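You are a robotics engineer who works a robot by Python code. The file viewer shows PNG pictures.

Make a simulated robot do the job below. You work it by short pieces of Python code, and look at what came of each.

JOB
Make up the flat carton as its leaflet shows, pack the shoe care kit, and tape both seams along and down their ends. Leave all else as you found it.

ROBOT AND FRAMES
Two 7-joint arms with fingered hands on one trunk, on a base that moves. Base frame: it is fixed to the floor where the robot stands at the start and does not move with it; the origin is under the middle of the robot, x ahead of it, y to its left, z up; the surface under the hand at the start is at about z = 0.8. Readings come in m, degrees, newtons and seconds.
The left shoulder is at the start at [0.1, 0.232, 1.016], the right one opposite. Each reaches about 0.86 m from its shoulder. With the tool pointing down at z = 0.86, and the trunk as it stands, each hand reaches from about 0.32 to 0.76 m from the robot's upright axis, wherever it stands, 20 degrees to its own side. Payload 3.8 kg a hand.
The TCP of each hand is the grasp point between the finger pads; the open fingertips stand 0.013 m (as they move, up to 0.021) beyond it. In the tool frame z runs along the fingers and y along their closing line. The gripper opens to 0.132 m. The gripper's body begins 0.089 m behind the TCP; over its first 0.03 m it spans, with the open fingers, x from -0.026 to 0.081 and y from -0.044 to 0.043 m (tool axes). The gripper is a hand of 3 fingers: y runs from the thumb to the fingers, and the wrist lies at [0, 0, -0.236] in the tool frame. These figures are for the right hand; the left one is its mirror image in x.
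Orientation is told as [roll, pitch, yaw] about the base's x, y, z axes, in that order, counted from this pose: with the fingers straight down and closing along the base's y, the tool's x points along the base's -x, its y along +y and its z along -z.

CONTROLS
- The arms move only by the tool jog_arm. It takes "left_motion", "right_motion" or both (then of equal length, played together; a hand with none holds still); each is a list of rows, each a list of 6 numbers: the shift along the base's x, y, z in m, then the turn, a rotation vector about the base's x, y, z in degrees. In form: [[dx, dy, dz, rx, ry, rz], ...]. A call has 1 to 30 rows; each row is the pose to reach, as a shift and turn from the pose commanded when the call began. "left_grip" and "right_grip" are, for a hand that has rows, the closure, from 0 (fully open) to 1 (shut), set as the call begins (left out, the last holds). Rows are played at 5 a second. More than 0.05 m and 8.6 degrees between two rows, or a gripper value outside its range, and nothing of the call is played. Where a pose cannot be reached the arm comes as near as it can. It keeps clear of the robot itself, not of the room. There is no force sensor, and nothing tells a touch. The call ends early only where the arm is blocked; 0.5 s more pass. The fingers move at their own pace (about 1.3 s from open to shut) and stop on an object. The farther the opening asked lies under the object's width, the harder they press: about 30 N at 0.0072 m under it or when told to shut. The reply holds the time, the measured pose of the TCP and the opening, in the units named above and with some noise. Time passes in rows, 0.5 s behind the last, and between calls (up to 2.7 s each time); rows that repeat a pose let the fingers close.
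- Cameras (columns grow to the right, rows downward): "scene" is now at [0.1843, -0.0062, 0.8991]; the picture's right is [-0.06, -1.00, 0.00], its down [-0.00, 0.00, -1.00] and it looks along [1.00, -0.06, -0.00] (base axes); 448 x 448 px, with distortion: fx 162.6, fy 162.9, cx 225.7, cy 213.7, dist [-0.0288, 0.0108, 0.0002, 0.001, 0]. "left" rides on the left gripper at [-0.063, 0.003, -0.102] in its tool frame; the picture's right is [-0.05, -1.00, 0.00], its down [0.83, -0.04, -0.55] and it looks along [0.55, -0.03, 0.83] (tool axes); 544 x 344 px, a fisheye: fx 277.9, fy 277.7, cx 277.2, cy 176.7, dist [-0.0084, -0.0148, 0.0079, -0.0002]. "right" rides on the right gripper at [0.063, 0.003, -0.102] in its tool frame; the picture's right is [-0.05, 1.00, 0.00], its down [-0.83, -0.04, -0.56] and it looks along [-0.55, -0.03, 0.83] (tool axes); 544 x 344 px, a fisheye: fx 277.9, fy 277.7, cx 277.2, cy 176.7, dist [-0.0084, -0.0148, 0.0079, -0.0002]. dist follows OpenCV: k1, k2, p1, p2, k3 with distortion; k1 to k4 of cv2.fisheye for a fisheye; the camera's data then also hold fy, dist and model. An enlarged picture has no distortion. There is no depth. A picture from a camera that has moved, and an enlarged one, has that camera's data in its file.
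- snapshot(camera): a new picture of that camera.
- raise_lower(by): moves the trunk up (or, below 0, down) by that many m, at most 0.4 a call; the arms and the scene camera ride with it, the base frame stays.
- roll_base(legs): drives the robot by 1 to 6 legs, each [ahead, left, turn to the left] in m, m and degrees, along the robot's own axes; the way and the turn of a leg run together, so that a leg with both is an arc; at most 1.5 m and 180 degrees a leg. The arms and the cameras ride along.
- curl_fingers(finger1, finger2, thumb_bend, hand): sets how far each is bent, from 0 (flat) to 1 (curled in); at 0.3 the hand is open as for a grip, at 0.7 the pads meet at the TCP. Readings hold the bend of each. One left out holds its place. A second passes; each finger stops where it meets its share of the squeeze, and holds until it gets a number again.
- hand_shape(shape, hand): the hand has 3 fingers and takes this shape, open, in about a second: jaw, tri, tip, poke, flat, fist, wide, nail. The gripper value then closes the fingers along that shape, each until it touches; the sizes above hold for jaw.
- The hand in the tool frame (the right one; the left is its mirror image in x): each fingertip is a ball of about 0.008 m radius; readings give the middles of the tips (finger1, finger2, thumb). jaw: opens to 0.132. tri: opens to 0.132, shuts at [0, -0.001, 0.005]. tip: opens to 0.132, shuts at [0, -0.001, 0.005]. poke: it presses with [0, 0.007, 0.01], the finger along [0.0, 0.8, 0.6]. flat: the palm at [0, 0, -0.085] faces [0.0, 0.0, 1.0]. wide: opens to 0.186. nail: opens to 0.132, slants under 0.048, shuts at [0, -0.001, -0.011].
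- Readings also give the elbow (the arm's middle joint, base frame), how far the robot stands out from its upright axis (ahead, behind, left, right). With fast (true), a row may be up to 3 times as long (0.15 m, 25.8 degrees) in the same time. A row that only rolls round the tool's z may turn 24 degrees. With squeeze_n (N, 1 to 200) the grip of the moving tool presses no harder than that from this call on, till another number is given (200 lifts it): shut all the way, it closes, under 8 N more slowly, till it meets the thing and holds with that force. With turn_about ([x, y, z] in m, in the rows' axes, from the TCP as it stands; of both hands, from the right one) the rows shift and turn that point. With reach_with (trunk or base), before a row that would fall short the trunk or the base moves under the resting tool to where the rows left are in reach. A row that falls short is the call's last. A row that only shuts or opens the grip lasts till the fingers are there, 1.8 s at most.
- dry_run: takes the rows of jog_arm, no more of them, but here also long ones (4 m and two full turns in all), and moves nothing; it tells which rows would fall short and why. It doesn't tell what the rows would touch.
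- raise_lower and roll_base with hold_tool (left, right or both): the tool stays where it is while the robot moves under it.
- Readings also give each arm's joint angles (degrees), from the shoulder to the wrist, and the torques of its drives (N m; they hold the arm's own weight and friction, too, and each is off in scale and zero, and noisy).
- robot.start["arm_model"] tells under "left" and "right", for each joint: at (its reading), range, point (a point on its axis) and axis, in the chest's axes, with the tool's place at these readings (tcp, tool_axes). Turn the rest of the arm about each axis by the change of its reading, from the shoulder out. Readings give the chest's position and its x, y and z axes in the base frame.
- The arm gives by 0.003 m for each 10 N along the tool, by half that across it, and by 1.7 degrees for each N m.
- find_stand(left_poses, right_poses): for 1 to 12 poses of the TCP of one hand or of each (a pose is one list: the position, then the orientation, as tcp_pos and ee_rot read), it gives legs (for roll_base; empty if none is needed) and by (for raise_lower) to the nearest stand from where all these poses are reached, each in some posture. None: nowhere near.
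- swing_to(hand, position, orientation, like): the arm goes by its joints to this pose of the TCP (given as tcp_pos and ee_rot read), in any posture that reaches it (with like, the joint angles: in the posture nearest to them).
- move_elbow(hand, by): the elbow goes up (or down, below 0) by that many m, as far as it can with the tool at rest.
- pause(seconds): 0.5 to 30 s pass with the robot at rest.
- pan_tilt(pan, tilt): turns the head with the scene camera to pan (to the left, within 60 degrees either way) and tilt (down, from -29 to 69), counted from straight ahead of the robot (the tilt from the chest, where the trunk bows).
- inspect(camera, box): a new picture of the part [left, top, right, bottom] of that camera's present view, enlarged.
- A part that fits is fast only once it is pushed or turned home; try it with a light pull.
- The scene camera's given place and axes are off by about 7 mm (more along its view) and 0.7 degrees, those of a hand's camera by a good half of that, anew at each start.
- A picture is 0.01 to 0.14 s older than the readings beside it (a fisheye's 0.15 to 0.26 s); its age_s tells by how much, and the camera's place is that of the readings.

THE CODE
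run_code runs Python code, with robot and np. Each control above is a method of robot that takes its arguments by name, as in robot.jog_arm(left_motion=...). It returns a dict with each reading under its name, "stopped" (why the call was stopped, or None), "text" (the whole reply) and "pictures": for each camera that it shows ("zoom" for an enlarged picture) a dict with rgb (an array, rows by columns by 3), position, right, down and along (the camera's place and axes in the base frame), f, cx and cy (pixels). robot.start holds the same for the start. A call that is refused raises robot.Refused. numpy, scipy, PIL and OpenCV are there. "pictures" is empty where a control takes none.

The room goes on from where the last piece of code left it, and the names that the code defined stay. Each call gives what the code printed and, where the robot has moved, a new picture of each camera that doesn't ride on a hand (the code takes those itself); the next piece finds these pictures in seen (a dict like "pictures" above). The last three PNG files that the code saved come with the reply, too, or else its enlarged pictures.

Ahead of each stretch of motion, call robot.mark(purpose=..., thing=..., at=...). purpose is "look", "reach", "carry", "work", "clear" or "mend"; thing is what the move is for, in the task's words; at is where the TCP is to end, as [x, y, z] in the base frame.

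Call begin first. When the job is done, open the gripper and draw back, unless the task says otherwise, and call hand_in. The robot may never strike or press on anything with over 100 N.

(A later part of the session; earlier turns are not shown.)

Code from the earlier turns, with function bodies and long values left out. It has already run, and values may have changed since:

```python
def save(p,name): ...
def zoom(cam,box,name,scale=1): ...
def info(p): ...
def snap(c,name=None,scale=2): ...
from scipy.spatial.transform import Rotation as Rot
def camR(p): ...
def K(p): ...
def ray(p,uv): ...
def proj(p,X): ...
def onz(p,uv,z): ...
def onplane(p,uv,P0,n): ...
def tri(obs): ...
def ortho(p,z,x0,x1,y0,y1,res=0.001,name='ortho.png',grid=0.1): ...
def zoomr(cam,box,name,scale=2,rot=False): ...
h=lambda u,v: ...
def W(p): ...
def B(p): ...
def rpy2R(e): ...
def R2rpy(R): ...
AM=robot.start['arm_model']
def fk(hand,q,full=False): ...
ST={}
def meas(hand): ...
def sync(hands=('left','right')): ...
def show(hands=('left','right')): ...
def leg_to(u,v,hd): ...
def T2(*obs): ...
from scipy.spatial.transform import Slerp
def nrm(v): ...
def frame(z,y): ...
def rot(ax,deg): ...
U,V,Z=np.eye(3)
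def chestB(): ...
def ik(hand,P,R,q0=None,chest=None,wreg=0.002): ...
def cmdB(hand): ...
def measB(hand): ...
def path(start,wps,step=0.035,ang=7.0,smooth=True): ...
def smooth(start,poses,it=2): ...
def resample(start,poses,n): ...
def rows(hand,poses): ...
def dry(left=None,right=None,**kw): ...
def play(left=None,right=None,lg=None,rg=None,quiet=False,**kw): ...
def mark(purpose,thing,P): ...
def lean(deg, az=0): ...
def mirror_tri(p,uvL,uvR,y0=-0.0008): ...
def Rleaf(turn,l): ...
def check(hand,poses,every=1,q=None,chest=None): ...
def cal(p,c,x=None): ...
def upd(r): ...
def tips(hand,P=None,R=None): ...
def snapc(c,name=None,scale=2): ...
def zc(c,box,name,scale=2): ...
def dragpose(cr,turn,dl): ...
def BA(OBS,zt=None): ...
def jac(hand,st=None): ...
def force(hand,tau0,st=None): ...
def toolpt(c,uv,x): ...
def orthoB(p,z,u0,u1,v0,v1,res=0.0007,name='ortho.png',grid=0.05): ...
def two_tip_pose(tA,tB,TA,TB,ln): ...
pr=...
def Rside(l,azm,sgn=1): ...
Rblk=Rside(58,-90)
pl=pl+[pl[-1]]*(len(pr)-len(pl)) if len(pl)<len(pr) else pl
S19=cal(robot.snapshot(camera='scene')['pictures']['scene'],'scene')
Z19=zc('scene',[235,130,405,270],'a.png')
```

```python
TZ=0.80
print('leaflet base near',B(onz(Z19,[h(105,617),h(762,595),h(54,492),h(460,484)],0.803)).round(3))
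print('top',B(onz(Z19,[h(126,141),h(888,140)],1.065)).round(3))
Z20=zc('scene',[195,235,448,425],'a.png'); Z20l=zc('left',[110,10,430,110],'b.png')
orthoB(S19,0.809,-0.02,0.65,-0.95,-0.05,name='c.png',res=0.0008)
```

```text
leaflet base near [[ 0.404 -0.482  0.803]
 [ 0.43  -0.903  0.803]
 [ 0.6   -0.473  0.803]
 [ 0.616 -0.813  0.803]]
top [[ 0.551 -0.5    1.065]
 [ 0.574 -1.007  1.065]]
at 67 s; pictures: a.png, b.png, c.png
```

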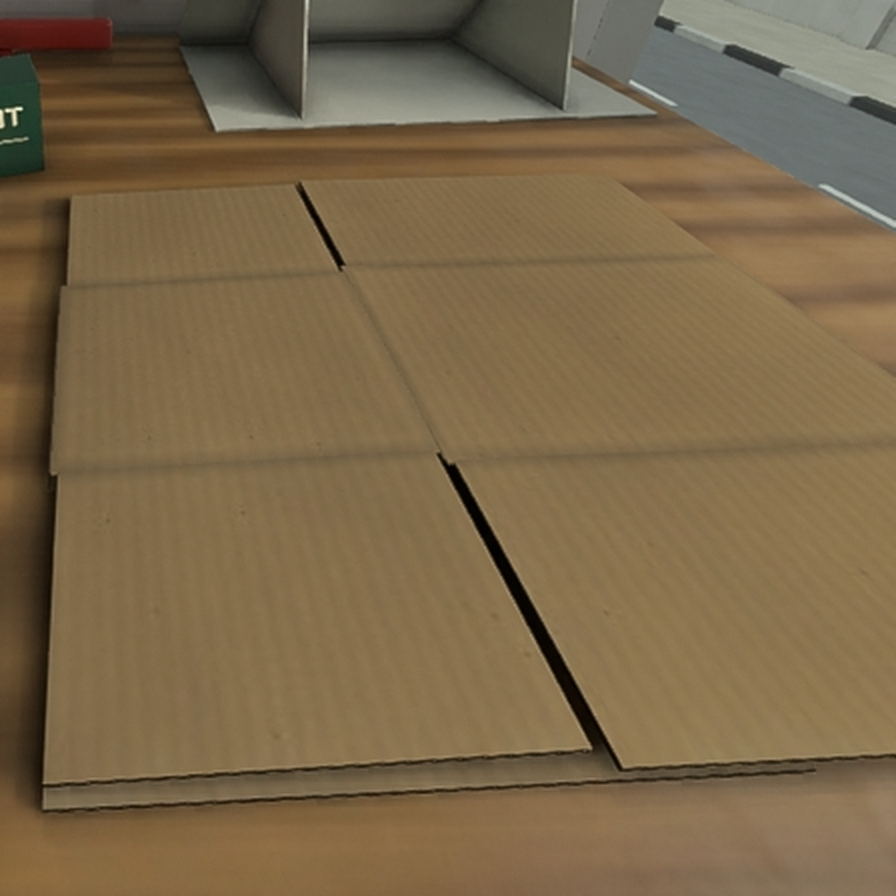

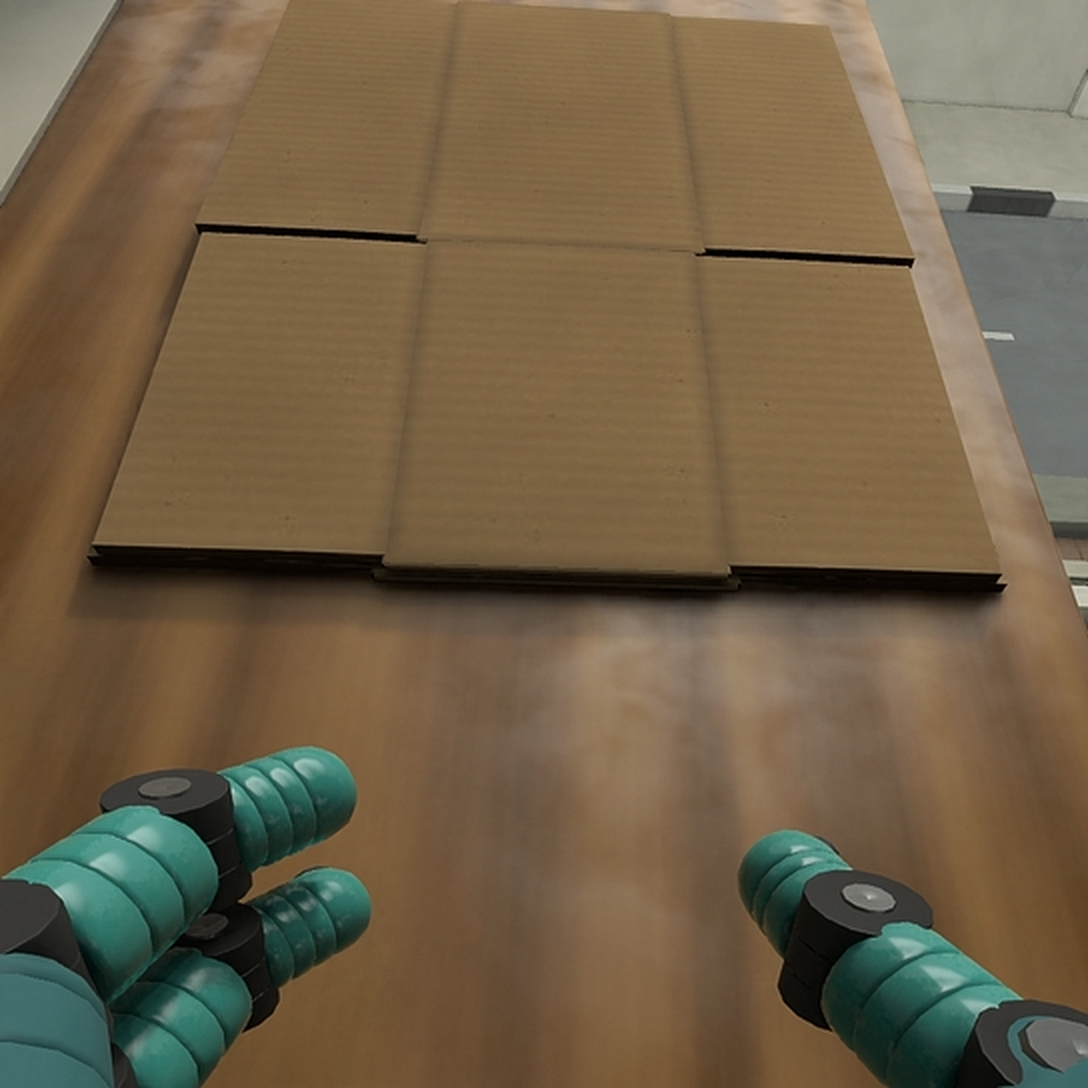

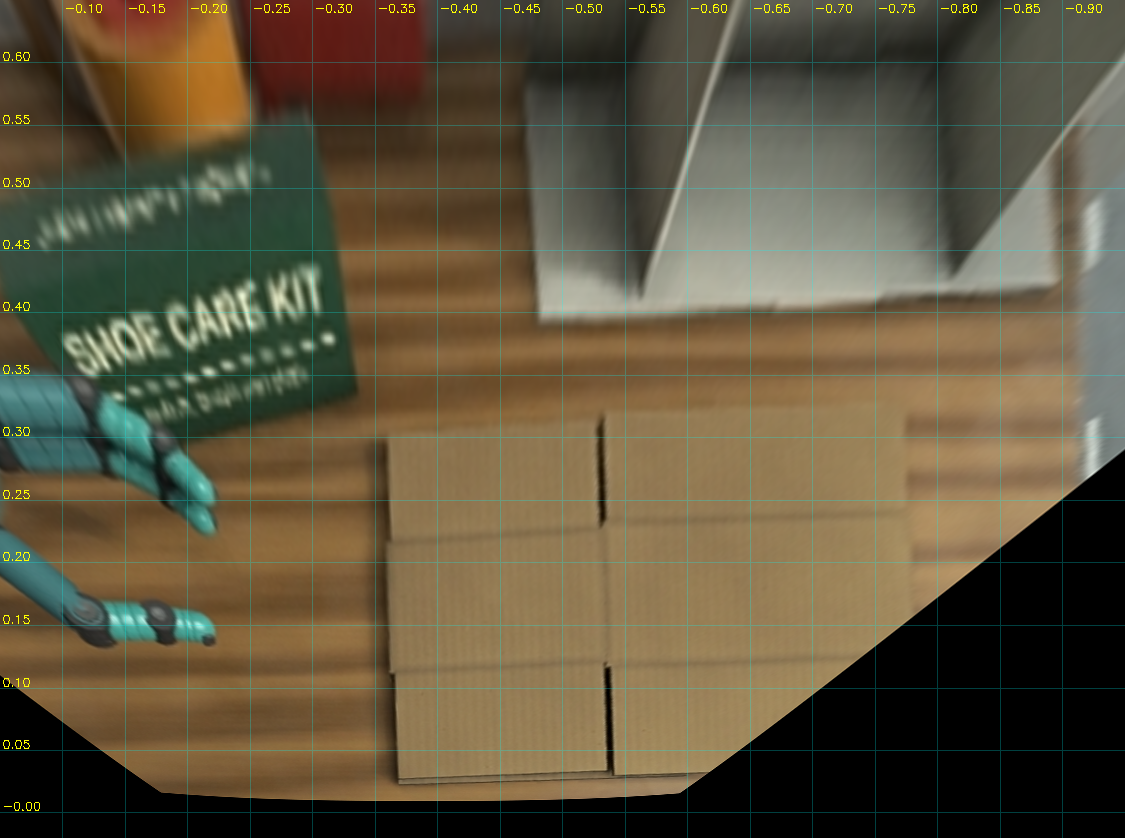

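```python
def T3(*obs):
    X,e=tri([(p,h(*uv)) for p,uv in obs]); return B(X).round(4),max(e)
print('A near',T3((Z20,(50,473)),(Z20l,(731,570))),'A far',T3((Z20,(60,287)),(Z20l,(382,562))))
print('D near',T3((Z20,(441,453)),(Z20l,(697,252))),'D far',T3((Z20,(343,268)),(Z20l,(425,241))))
print('C far',T3((Z20,(712,256)),(Z20l,(458,2))),'C near',B(onz(Z20l,[h(670,13)],0.812)).round(4))
print('far right corner',B(onz(Z20,[h(612,174)],0.812)).round(4),'near right',B(onz(Z20l,[h(830,26)],0.812)).round(4))
def ikm(hand,P,R,chest=None,n=14,seed=0):
    rs=np.random.RandomState(seed); rg=np.array(AM[hand]['range']); out=[]
    for i in range(n):
        q0=np.array([rs.uniform(0,110),rs.uniform(0,80),rs.uniform(-90,20),90,rs.uniform(-140,140),rs.uniform(-80,80),rs.uniform(-140,140)])
        s=ik(hand,P,R,q0,chest)
        if s['ep']<0.002 and s['er']<1:
            s['m']=float(np.min(np.minimum(s['q']-rg[:,0],rg[:,1]-s['q']))); out.append(s)
    return sorted(out,key=lambda s:-s['m'])
for l,azm,v in((25,90,-0.79),(30,90,-0.69),(45,90,-0.69),(45,60,-0.69)):
    z=lean(l,azm); y=np.array([0,-1,0.]) # fingers outside
    for sg_ in(1,-1):
        R=frame(z,sg_*y); print(l,azm,v,sg_,ik('right',[0.18,v,0.82],R))
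```

```text
A near (array([ 0.1141, -0.3629,  0.8073]), 0.0007) A far (array([ 0.2193, -0.3588,  0.8062]), 0.001)
D near (array([ 0.1192, -0.5337,  0.812 ]), 0.0006) D far (array([ 0.2271, -0.531 ,  0.8115]), 0.0003)
C far (array([ 0.2371, -0.7663,  0.8122]), 0.0006) C near [[ 0.125 -0.776  0.812]]
far right corner [[ 0.3228 -0.7721  0.812 ]] near right [[ 0.0385 -0.7748  0.812 ]]
25 90 -0.79 1 {'q': array([ 71.,  84., -95.,  84., 132., -53.,  84.]), 'ep': 0.0, 'er': 0.0, 'elb': array([-0.07, -0.91,  1.2 ]), 'wr': array([ 0.18, -0.89,  1.03])}
25 90 -0.79 -1 {'q': array([ 55.,  83., -72.,  84., 121., -60., -90.]), 'ep': 0.0, 'er': 0.0, 'elb': array([-0.08, -0.92,  1.17]), 'wr': array([ 0.18, -0.89,  1.03])}
30 90 -0.69 1 {'q': array([ 73.,  80., -96.,  94., 130., -45.,  95.]), 'ep': 0.0, 'er': 0.0, 'elb': array([-0.05, -0.9 ,  1.2 ]), 'wr': array([ 0.18, -0.81,  1.02])}
30 90 -0.69 -1 {'q': array([ 56.,  78., -71.,  94., 118., -54., -78.]), 'ep': 0.0, 'er': 0.0, 'elb': array([-0.07, -0.91,  1.16]), 'wr': array([ 0.18, -0.81,  1.02])}
45 90 -0.69 1 {'q': array([ 60.,  78., -83.,  84., 148., -53.,  75.]), 'ep': 0.0, 'er': 0.0, 'elb': array([-0.06, -0.91,  1.16]), 'wr': array([ 0.18, -0.86,  0.99])}
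45 90 -0.69 -1 {'q': array([ 38.,  72., -49.,  83., 127., -64., -93.]), 'ep': 0.0, 'er': 0.0, 'elb': array([-0.09, -0.91,  1.1 ]), 'wr': array([ 0.18, -0.86,  0.99])}
45 60 -0.69 1 {'q': array([ 48.,  87., -76., 105., 141., -22.,  61.]), 'ep': 0.0, 'er': 0.0, 'elb': array([-0.12, -0.94,  1.17]), 'wr': array([ 0.1 , -0.83,  0.99])}
45 60 -0.69 -1 {'q': array([ 22.,  80., -40., 104., 114., -34., -99.]), 'ep': 0.0001, 'er': 0.1, 'elb': array([-0.16, -0.94,  1.11]), 'wr': array([ 0.1 , -0.83,  0.99])}
at 67 s; pictures: none, as the robot has not moved
```

```python
Rc25=frame(lean(25,90),-V)
Rmid=Slerp([0,1],Rot.from_matrix([cmdB('right')[1],Rc25]))(0.3).as_matrix()
pr=smooth(cmdB('right'),path(cmdB('right'),[([0.44,-0.70,1.115],None,0.02),([0.34,-0.72,1.11],Rmid,0.03)]),1)
check('right',pr,3)
mark('clear','leaflet that stands in the way',pr[-1][0])
play(None,pr,rg=0.75)
mark('reach','flat carton',[0.34,-0.72,1.11])
r=upd(robot.roll_base(legs=[leg_to(-0.245,-0.28,0)],hold_tool='both')); sync(); show(); print(r['stands out'])
```

```text
0 [ 0.46  -0.693  1.098] {'q': array([102.,  68., -90.,  82.,  72., -46.,  49.]), 'ep': 0.0, 'er': 0.0, 'elb': array([ 0.02, -0.83,  1.28]), 'wr': array([ 0.28, -0.69,  1.26])}
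3 [ 0.42  -0.704  1.114] {'q': array([104.,  74., -90.,  90.,  75., -53.,  54.]), 'ep': 0.0, 'er': 0.0, 'elb': array([-0.  , -0.85,  1.29]), 'wr': array([ 0.25, -0.7 ,  1.28])}
6 [ 0.36  -0.716  1.111] {'q': array([107.,  79., -89.,  95.,  85., -64.,  66.]), 'ep': 0.0, 'er': 0.0, 'elb': array([-0.03, -0.87,  1.3 ]), 'wr': array([ 0.23, -0.71,  1.31])}
7 [ 0.34 -0.72  1.11] {'q': array([107.,  80., -89.,  96.,  89., -66.,  70.]), 'ep': 0.0, 'er': 0.0, 'elb': array([-0.03, -0.87,  1.31]), 'wr': array([ 0.22, -0.71,  1.31])}
t 70.0 stopped: None | base uv [-0.24 -0.39] hd -0.2 chest [-0.259 -0.389  1.183]
  right P [ 0.3405 -0.7221  1.1093] z [ 0.5  -0.03 -0.87] y [ 0.75 -0.48  0.45] w 0.0334 bend [0.6, 0.6, 0.6] q [105.8, 80.0, -87.2, 95.5, 88.5, -67.0, 69.7] elb [-0.03 -0.87  1.3 ] ('err', array([ 0.0005, -0.0021, -0.0007]))
t 73.0 stopped: None | base uv [-0.247 -0.275] hd 0.2 chest [-0.265 -0.276  1.183]
  left P [ 0.1648 -0.2323  0.8505] z [ 0.   -0.85 -0.53] y [1. 0. 0.] w 0.0661 bend [0.5, 0.5, 0.5] q [97.6, 49.3, -132.1, 99.3, -133.6, -30.5, -63.0] elb [0.07 0.1  1.22] ('err', array([0., 0., 0.]))
  right P [ 0.3404 -0.7192  1.1079] z [ 0.5  -0.02 -0.86] y [ 0.75 -0.48  0.45] w 0.0334 bend [0.6, 0.6, 0.6] q [100.4, 86.7, -86.2, 84.4, 95.1, -63.7, 49.9] elb [-0.07 -0.78  1.3 ] ('err', array([0., 0., 0.]))
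[0.63, 0.28, 0.453, 0.578]
at 73 s; pictures: scene
```

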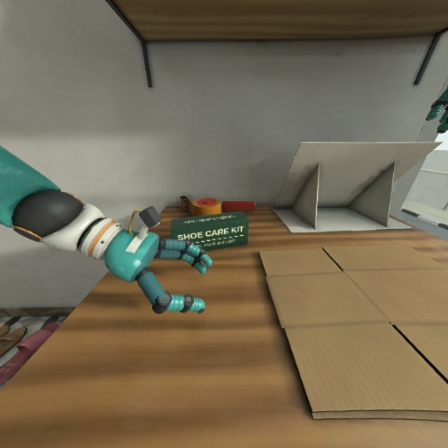

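```python
A0=np.array([0.1667,-0.3605,0.80]); cb=nrm([0.0346,-0.9994,0]); ca=np.cross(Z,cb); print(ca)
def two_tip(tA,tB,TA,TB,zdir):
    a=nrm(tB-tA); A=nrm(np.array(TB)-np.array(TA)); zt=nrm(Z-a*a[2]); zw=nrm(np.array(zdir)-A*(A@np.array(zdir)))
    R=np.c_[A,zw,np.cross(A,zw)]@np.c_[a,zt,np.cross(a,zt)].T
    return (np.array(TA)+np.array(TB))/2-R@(tA+tB)/2,R
ft=np.array(ST['left_fingertips']); print(ft,ST['right_fingertips'])
lz=np.sin(np.radians(56))*cb-np.cos(np.radians(56))*Z
def blockpose(gap,z): 
    c=A0-cb*(0.012+gap); c[2]=z
    return two_tip(ft[2],ft[1],c-0.041*ca,c+0.041*ca,lz)
fr=np.array(ST['right_fingertips']); tF=(fr[0]+fr[1])/2
def cpose(Fp,l):
    z=-np.sin(np.radians(l))*cb-np.cos(np.radians(l))*Z; R=frame(z,cb); return (Fp-R@tF,R)
F0=A0+cb*(0.414+0.008+0.012)+Z*0.013
pl=smooth(cmdB('left'),path(cmdB('left'),[blockpose(0.03,0.835),blockpose(0.008,0.816)+(0.012,)]),1)
pr=smooth(cmdB('right'),path(cmdB('right'),[cpose(F0+[0.02,-0.005,0.10],22),cpose(F0+[0,0,0.03],22),cpose(F0+[0,0,0.004],22)+(0.013,)]),1)
check('left',pl,4); check('right',pr,4)
n=max(len(pl),len(pr)); pl=resample(cmdB('left'),pl,n); pr=resample(cmdB('right'),pr,n)
r=dry(pl,pr)
if 'every row is in reach' in r['text']:
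    mark('reach','flat carton, both folds',pr[-1][0])
    play(pl,pr); print(ST['stands out'])
    r=upd(robot.curl_fingers(finger1=0.95,hand='left'))
    print(tips('left').round(4),tips('right').round(4),ST['left_fingertips'])
    L21=snapc('left'); R21=snapc('right')
```

```text
[ 0.99940124  0.03460004 -0.        ]
[[-0.0116  0.041   0.0049]
 [ 0.0122  0.0411  0.0046]
 [ 0.0003 -0.0416  0.0043]] [[0.0121, 0.0248, 0.0051], [-0.0115, 0.0234, 0.005], [0.0, -0.0263, 0.0039]]
0 [ 0.165 -0.261  0.848] {'q': array([  96.,   47., -128.,  100., -132.,  -26.,  -66.]), 'ep': 0.0, 'er': 0.0, 'elb': array([0.07, 0.09, 1.22]), 'wr': array([ 0.16, -0.06,  0.98])}
4 [ 0.165 -0.333  0.83 ] {'q': array([  92.,   39., -119.,   96., -129.,  -15.,  -71.]), 'ep': 0.0, 'er': 0.0, 'elb': array([0.09, 0.05, 1.18]), 'wr': array([ 0.16, -0.14,  0.96])}
5 [ 0.165 -0.34   0.824] {'q': array([  91.,   37., -118.,   95., -129.,  -14.,  -71.]), 'ep': 0.0, 'er': 0.0, 'elb': array([0.09, 0.05, 1.17]), 'wr': array([ 0.16, -0.14,  0.96])}
0 [ 0.328 -0.725  1.091] {'q': array([ 99.,  87., -87.,  84.,  98., -65.,  53.]), 'ep': 0.0, 'er': 0.0, 'elb': array([-0.07, -0.78,  1.29]), 'wr': array([ 0.22, -0.72,  1.3 ])}
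4 [ 0.277 -0.746  1.026] {'q': array([ 94.,  88., -89.,  79., 109., -70.,  65.]), 'ep': 0.0, 'er': 0.0, 'elb': array([-0.07, -0.79,  1.28]), 'wr': array([ 0.22, -0.77,  1.25])}
8 [ 0.226 -0.768  0.96 ] {'q': array([ 85.,  87., -93.,  71., 125., -74.,  71.]), 'ep': 0.0, 'er': 0.0, 'elb': array([-0.08, -0.8 ,  1.25]), 'wr': array([ 0.21, -0.83,  1.19])}
12 [ 0.187 -0.775  0.88 ] {'q': array([ 74.,  85., -94.,  67., 134., -70.,  72.]), 'ep': 0.0, 'er': 0.0, 'elb': array([-0.08, -0.8 ,  1.22]), 'wr': array([ 0.19, -0.86,  1.1 ])}
15 [ 0.181 -0.774  0.831] {'q': array([ 69.,  82., -94.,  65., 136., -65.,  69.]), 'ep': 0.0, 'er': 0.0, 'elb': array([-0.07, -0.8 ,  1.19]), 'wr': array([ 0.18, -0.86,  1.05])}
every row is in reach
left fingertips at the last pose, as now bent (base frame): [[0.577, -0.136, 0.836], [0.578, -0.123, 0.816], [0.495, -0.136, 0.817]]
right fingertips at the last pose, as now bent (base frame): [[0.622, -0.576, 0.817], [0.598, -0.579, 0.818], [0.603, -0.531, 0.837]]
t 76.8 stopped: None | base uv [-0.247 -0.274] hd 0.2 chest [-0.264 -0.277  1.182]
  left P [ 0.1651 -0.3403  0.8231] z [ 0.04 -0.83 -0.56] y [ 0.99 -0.04  0.12] w 0.0661 bend [0.5, 0.5, 0.5] q [90.2, 38.2, -117.5, 95.8, -128.4, -13.5, -72.7] elb [0.09 0.05 1.17] ('err', array([-0.0002,  0.    , -0.0005]))
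  right P [ 0.1805 -0.7722  0.8321] z [-0.01  0.37 -0.93] y [ 0.03 -0.93 -0.37] w 0.0334 bend [0.6, 0.6, 0.6] q [69.2, 82.9, -94.1, 66.6, 134.9, -64.6, 69.4] elb [-0.07 -0.8   1.2 ] ('err', array([-0.0002,  0.0016,  0.0014]))
[0.516, 0.28, 0.403, 0.642]
[[ 0.1491 -0.3328  0.8408]
 [ 0.2076 -0.3388  0.8154]
 [ 0.1241 -0.3422  0.8152]] [[ 0.1933 -0.7927  0.8178]
 [ 0.1697 -0.7923  0.8184]
 [ 0.1795 -0.7461  0.8378]] [[-0.0125, -0.014, -0.0168], [0.0122, 0.0411, 0.0046], [0.0003, -0.0416, 0.0043]]
at 78 s; pictures: scene, left.png, right.png
```

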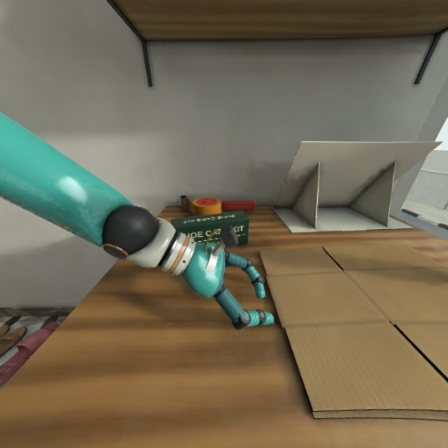

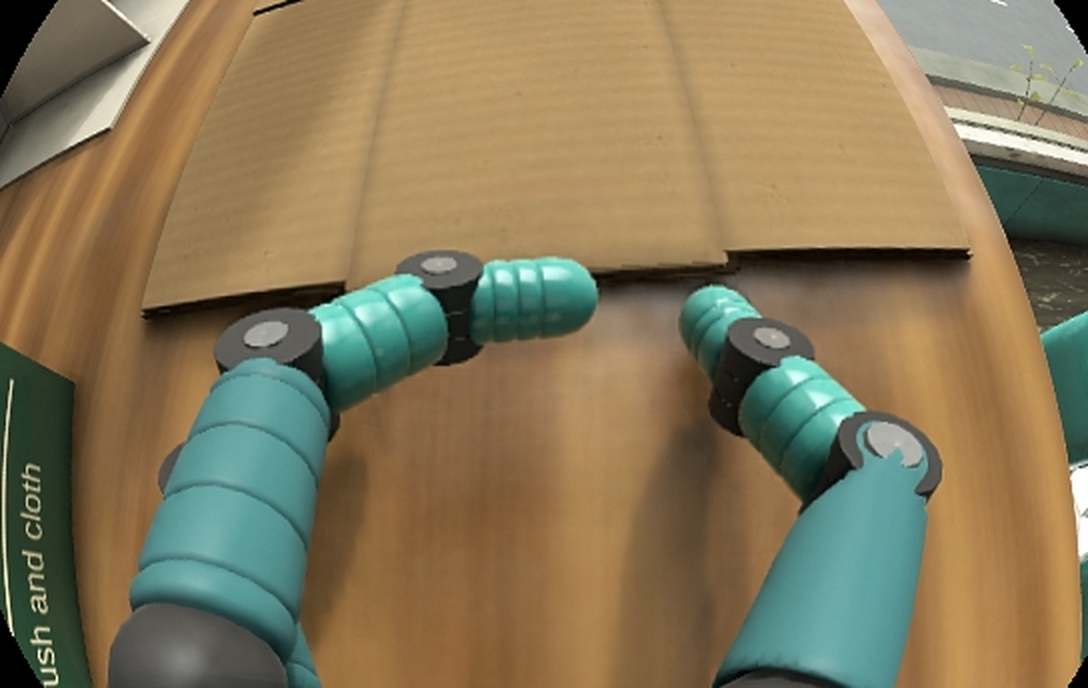

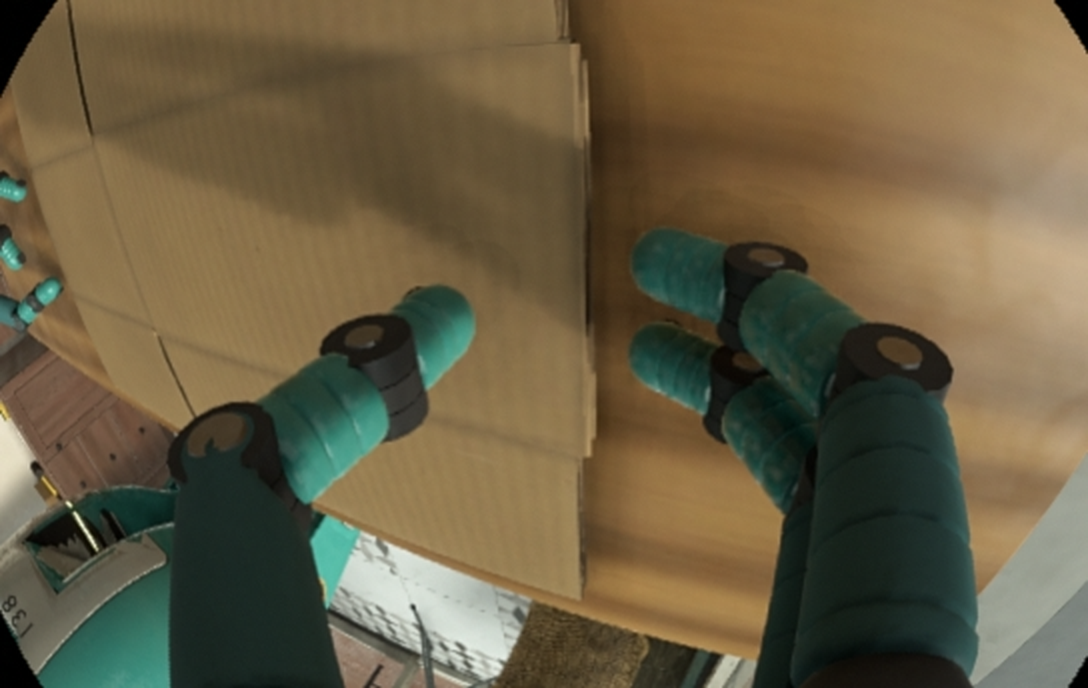

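```python
tauL=np.array(ST['left_joint torques']); tauR=np.array(ST['right_joint torques'])
pl=path(cmdB('left'),[blockpose(0.004,0.8095)+(0.004,),blockpose(0.0,0.809)+(0.002,)])
Fp=lambda d,z: A0+cb*d+Z*(z-0.8)
pr=path(cmdB('right'),[cpose(Fp(0.431,0.8105),22)+(0.005,),cpose(Fp(0.417,0.8105),22)+(0.005,)])
pl=pl+[pl[-1]]*(len(pr)-len(pl))
mark('work','open the flat carton',pr[-1][0])
play(pl,pr); print(tips('left').round(4),tips('right').round(4),force('left',tauL),force('right',tauR))
R22=snapc('right'); Z22=zc('scene',[215,240,448,440],'a.png')
```

```text
t 79.4 stopped: None | base uv [-0.247 -0.274] hd 0.2 chest [-0.264 -0.277  1.182]
  left P [ 0.1664 -0.3466  0.818 ] z [ 0.03 -0.83 -0.55] y [ 0.99 -0.04  0.12] w 0.0309 bend [0.95, 0.5, 0.36] q [89.8, 36.5, -117.6, 93.9, -128.3, -14.1, -72.2] elb [0.09 0.04 1.17] ('err', array([0.0008, 0.0017, 0.0014]))
  right P [ 0.1805 -0.7562  0.8246] z [-0.02  0.37 -0.93] y [ 0.03 -0.93 -0.37] w 0.0333 bend [0.6, 0.6, 0.6] q [69.1, 82.7, -94.1, 69.8, 133.7, -62.2, 72.1] elb [-0.07 -0.8   1.19] ('err', array([0.0004, 0.0006, 0.0004]))
[[ 0.1435 -0.3232  0.8448]
 [ 0.2088 -0.3452  0.8103]
 [ 0.1244 -0.3484  0.8102]] [[ 0.1933 -0.777   0.8107]
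 [ 0.1692 -0.7771  0.8101]
 [ 0.1796 -0.7304  0.8307]] [-0.9  3.1  5.  -0.1  0.1 -0.1] [-0.7 -1.2 -0.2  0.1 -0.1 -0.1]
at 79 s; pictures: scene, right.png, a.png
```

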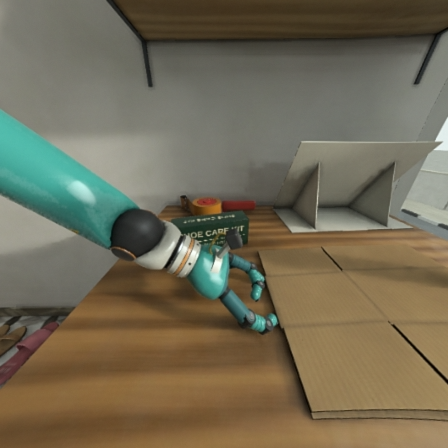

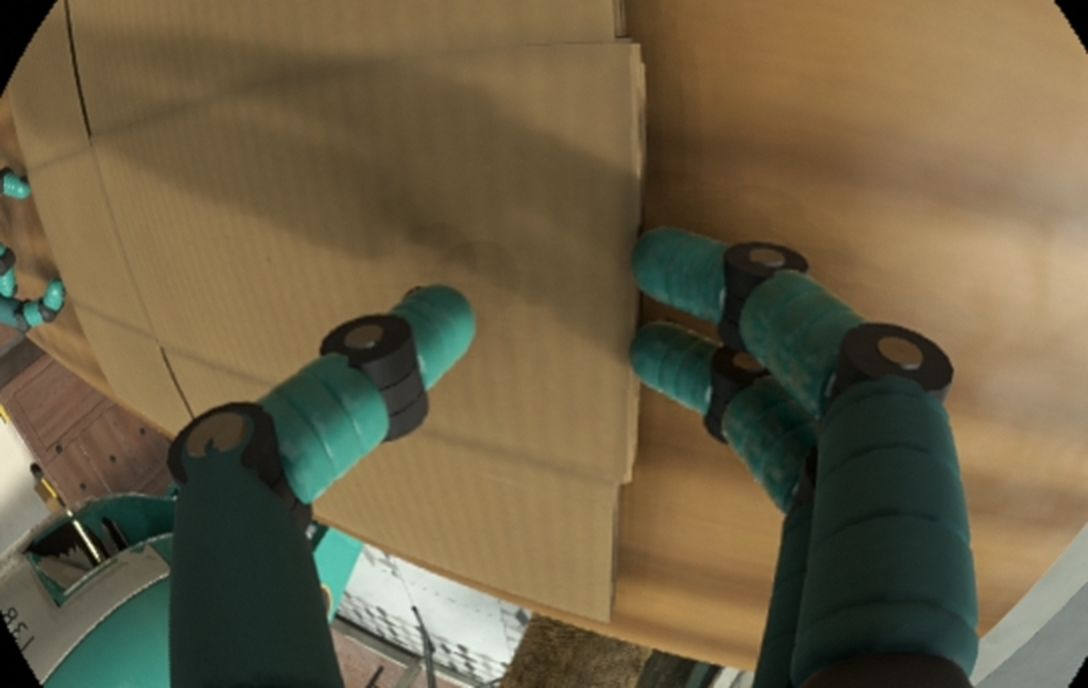

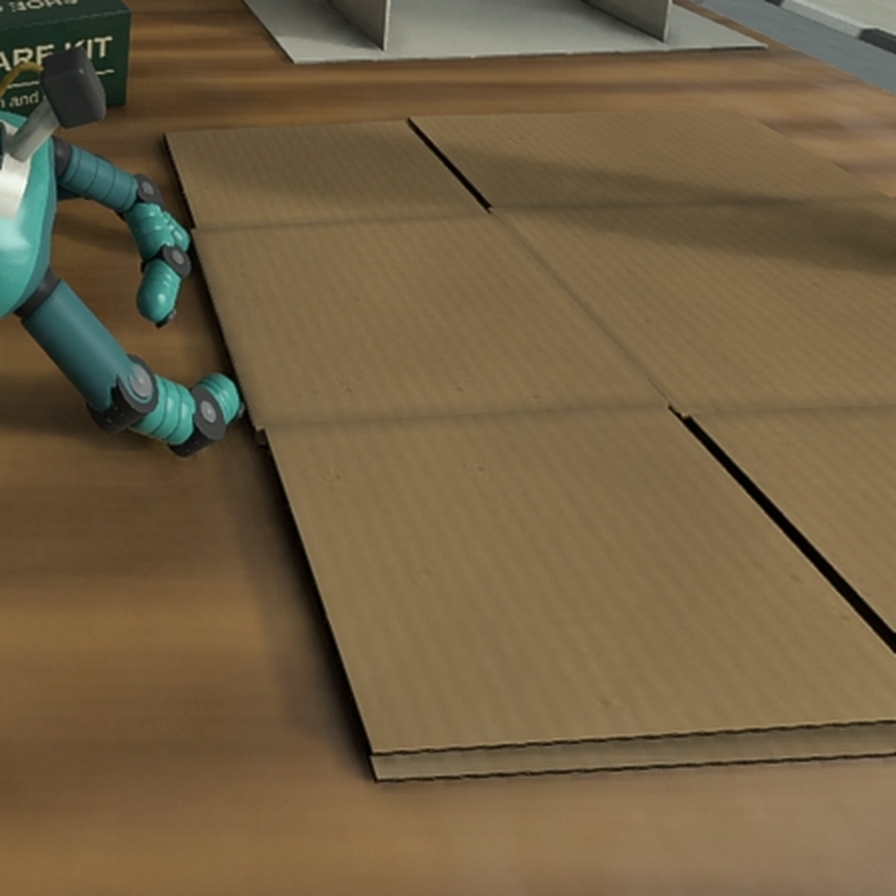

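```python
L22=snapc('left'); print(ST['left_fingertips'],ST['left_joint torques'])
Z22b=zc('scene',[235,265,305,345],'a.png'); Z22c=zc('right',[260,90,380,220],'b.png')
```

```text
[[-0.0119, -0.0205, -0.0351], [0.0122, 0.0411, 0.0046], [0.0004, -0.0426, 0.0043]] [20.89, 5.1, 5.02, -0.7, 0.01, -0.08, -0.17]
at 79 s; pictures: left.png, a.png, b.png
```

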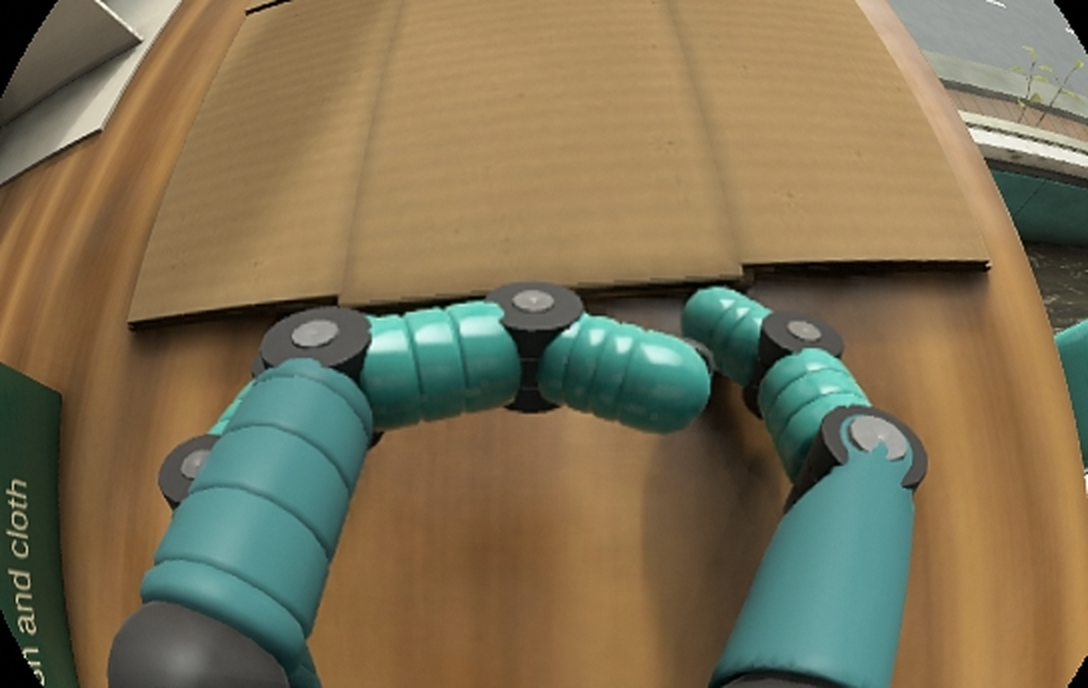

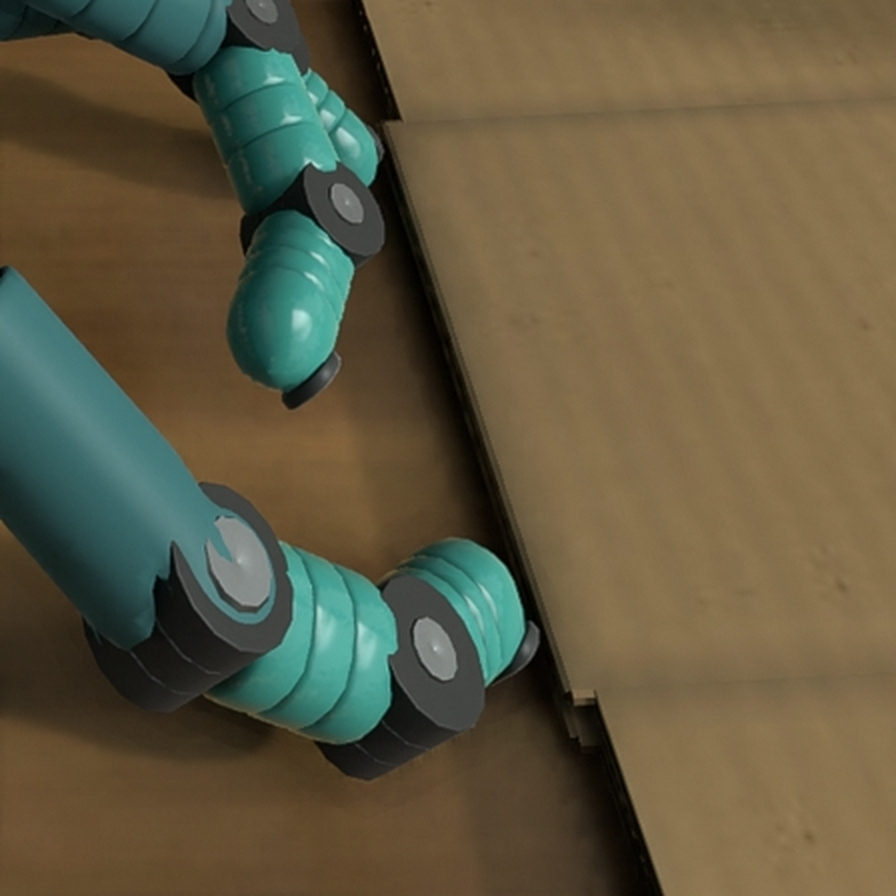

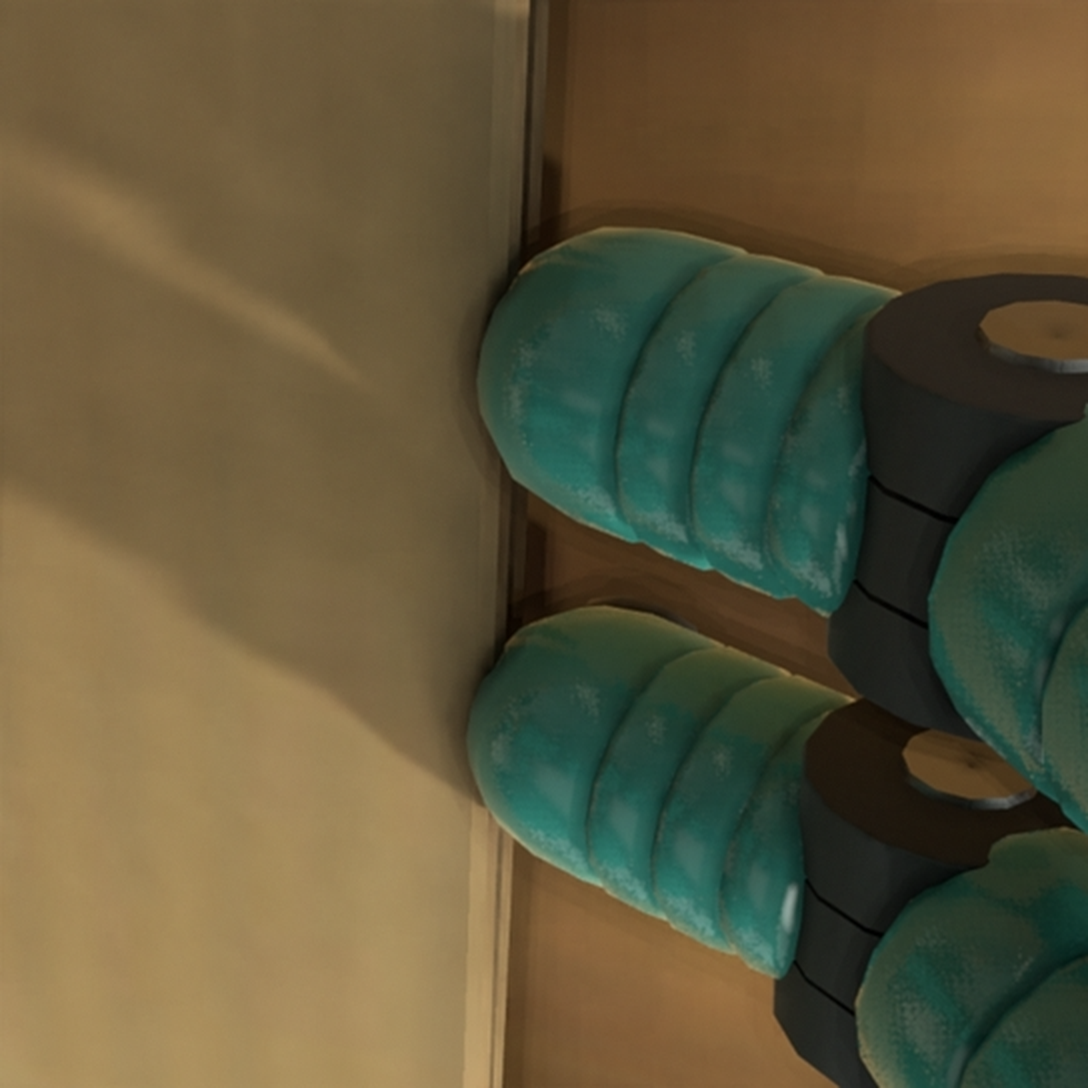

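```python
Lc,Wc=0.243,0.170
def arc(th,pre=0.006,dA=-0.004,l=None,up=0.0):
    t=np.radians(th); C=np.array([dA+Lc+Wc*np.cos(t),0.0015+Wc*np.sin(t)]); ac=nrm(C-[dA,0.003]); an=np.degrees(np.arctan2(ac[1],ac[0]))
    l=22+0.6*an if l is None else l
    b=np.radians(l-22+8); c=C+0.008*np.array([np.cos(b),np.sin(b)])-pre*ac
    return cpose(Fp(c[0],0.8+c[1]+up),l)
pr=[arc(2.6,0.003),arc(2.8,0.007),arc(4,0.007),arc(6,0.007),arc(9,0.007),arc(12,0.007)]
mark('work','open the flat carton',pr[-1][0])
play(None,pr); print(tips('left').round(4),tips('right').round(4),force('left',tauL),force('right',tauR))
R23=snapc('right'); Z23=zc('scene',[215,220,448,440],'a.png')
```

```text
t 81.0 stopped: None | base uv [-0.247 -0.274] hd 0.2 chest [-0.264 -0.277  1.182]
  right P [ 0.1802 -0.7498  0.852 ] z [-0.01  0.41 -0.91] y [ 0.03 -0.91 -0.41] w 0.0341 bend [0.59, 0.59, 0.6] q [70.1, 85.1, -92.2, 71.6, 135.1, -65.2, 72.6] elb [-0.08 -0.81  1.21] ('err', array([ 0.0005, -0.0031, -0.0005]))
[[ 0.1427 -0.3213  0.8431]
 [ 0.2081 -0.3434  0.8086]
 [ 0.1241 -0.3463  0.8092]] [[ 0.1932 -0.7706  0.8375]
 [ 0.1686 -0.7721  0.8357]
 [ 0.1793 -0.7242  0.8593]] [-1.2  3.1  3.4 -0.1 -0.   0.1] [ 1.  -7.3 -0.5  0.5 -0.  -0. ]
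at 81 s; pictures: scene, right.png, a.png
```

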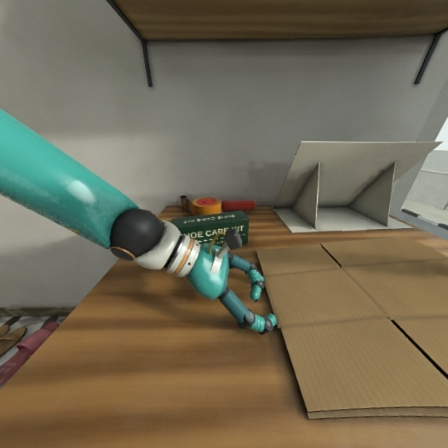

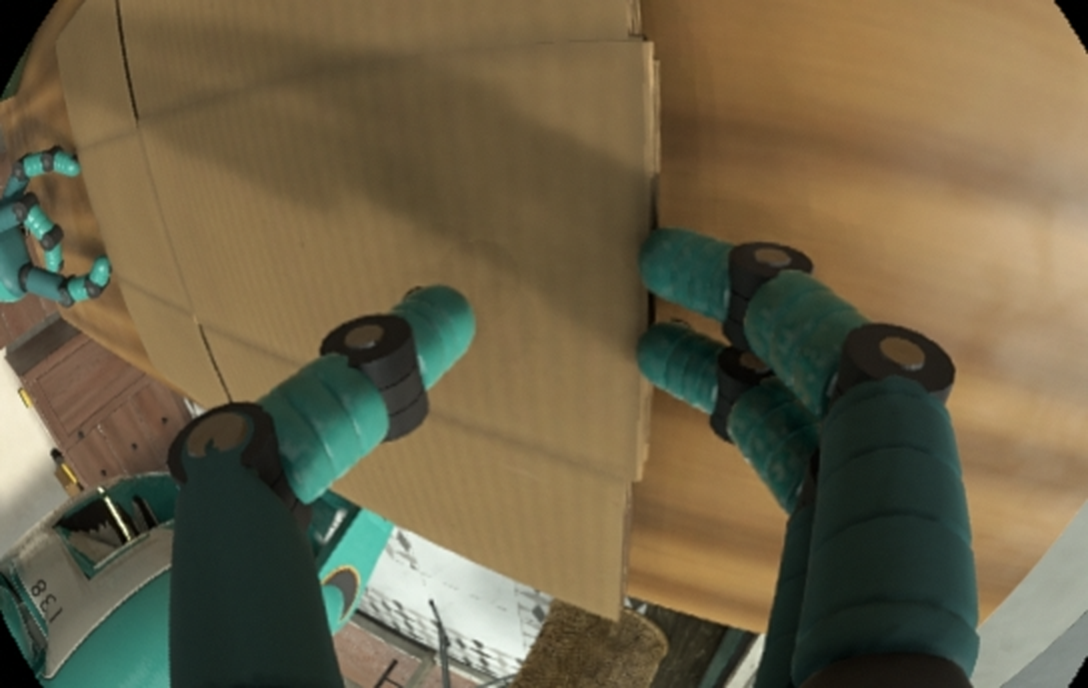

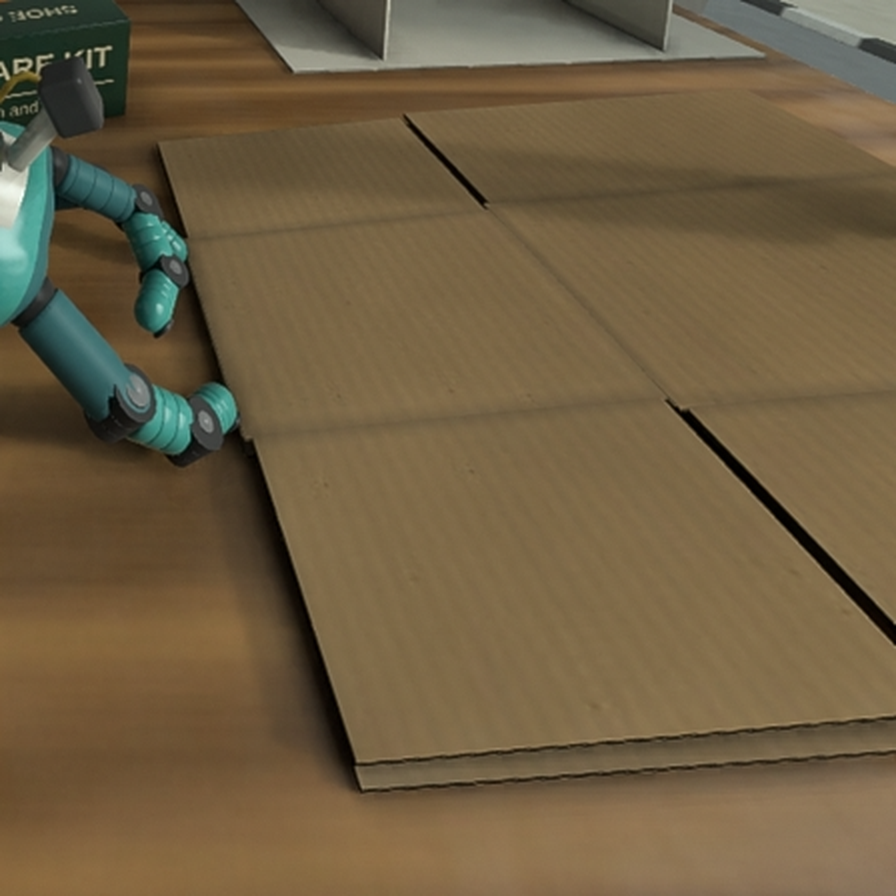

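```python
pr=[arc(14,0.008),arc(16,0.0095),arc(18,0.011),arc(20,0.012)]
mark('work','open the flat carton',pr[-1][0])
play(None,pr); print(tips('left').round(4),tips('right').round(4),force('left',tauL),force('right',tauR))
R24=snapc('right'); Z24=zc('scene',[215,220,448,440],'a.png')
```

```text
t 82.3 stopped: None | base uv [-0.247 -0.274] hd 0.2 chest [-0.265 -0.278  1.182]
  right P [ 0.1793 -0.7413  0.8756] z [-0.02  0.43 -0.9 ] y [ 0.03 -0.9  -0.44] w 0.0347 bend [0.58, 0.58, 0.6] q [71.7, 87.1, -90.9, 73.8, 135.4, -67.4, 74.2] elb [-0.08 -0.81  1.22] ('err', array([-0.0001, -0.0056,  0.0005]))
[[ 0.1436 -0.3189  0.8446]
 [ 0.2083 -0.3414  0.8098]
 [ 0.1246 -0.3442  0.8102]] [[ 0.1924 -0.762   0.8577]
 [ 0.168  -0.7633  0.8584]
 [ 0.1784 -0.7159  0.8835]] [-2.  11.7  5.7 -0.   0.  -0.1] [  0.6 -16.8   2.2   0.5  -0.2  -0.2]
at 82 s; pictures: scene, right.png, a.png
```

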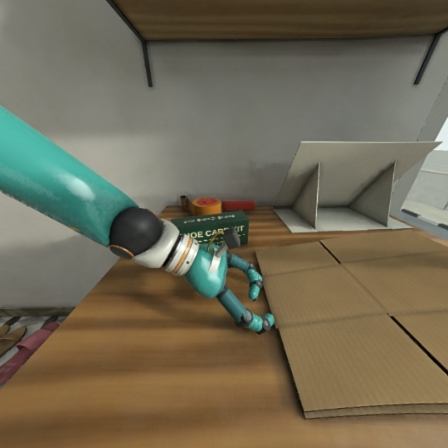

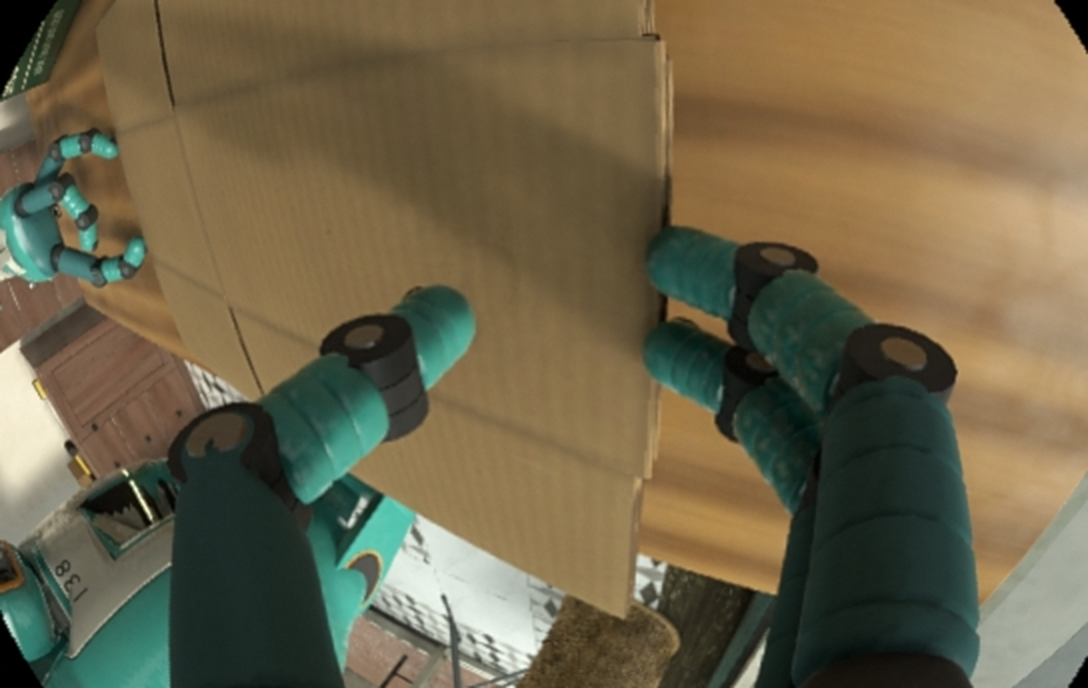

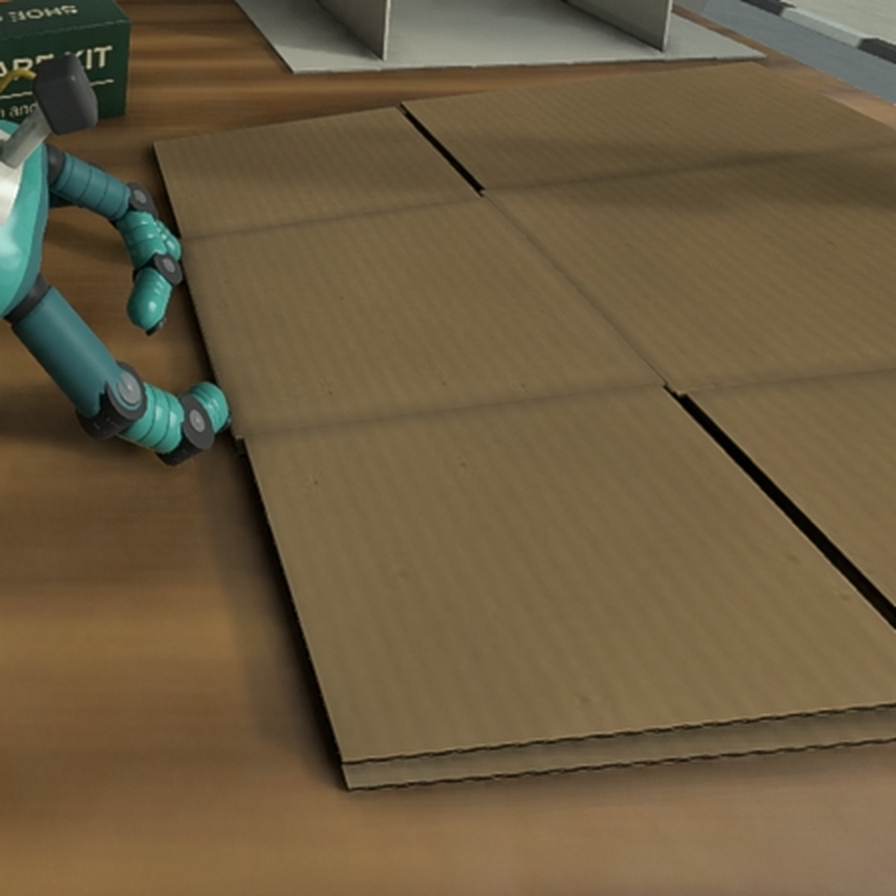

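```python
Z24c=zc('right',[270,90,390,220],'a.png'); Z24l=zc('left',[150,0,400,150],'b.png')
print('C far',T3((R24,(659,39)),(Z24,(880,146))) )
print('D near',T3((R24,(232,308)),(Z24,(668,387))),'D far',T3((R24,(173,105)),(Z24,(482,192))))
```

```text
C far (array([ 0.2406, -0.7528,  0.8496]), 0.0044)
D near (array([ 0.1143, -0.52  ,  0.834 ]), 0.0015) D far (array([ 0.2278, -0.517 ,  0.8346]), 0.0027)
at 82 s; pictures: a.png, b.png
```

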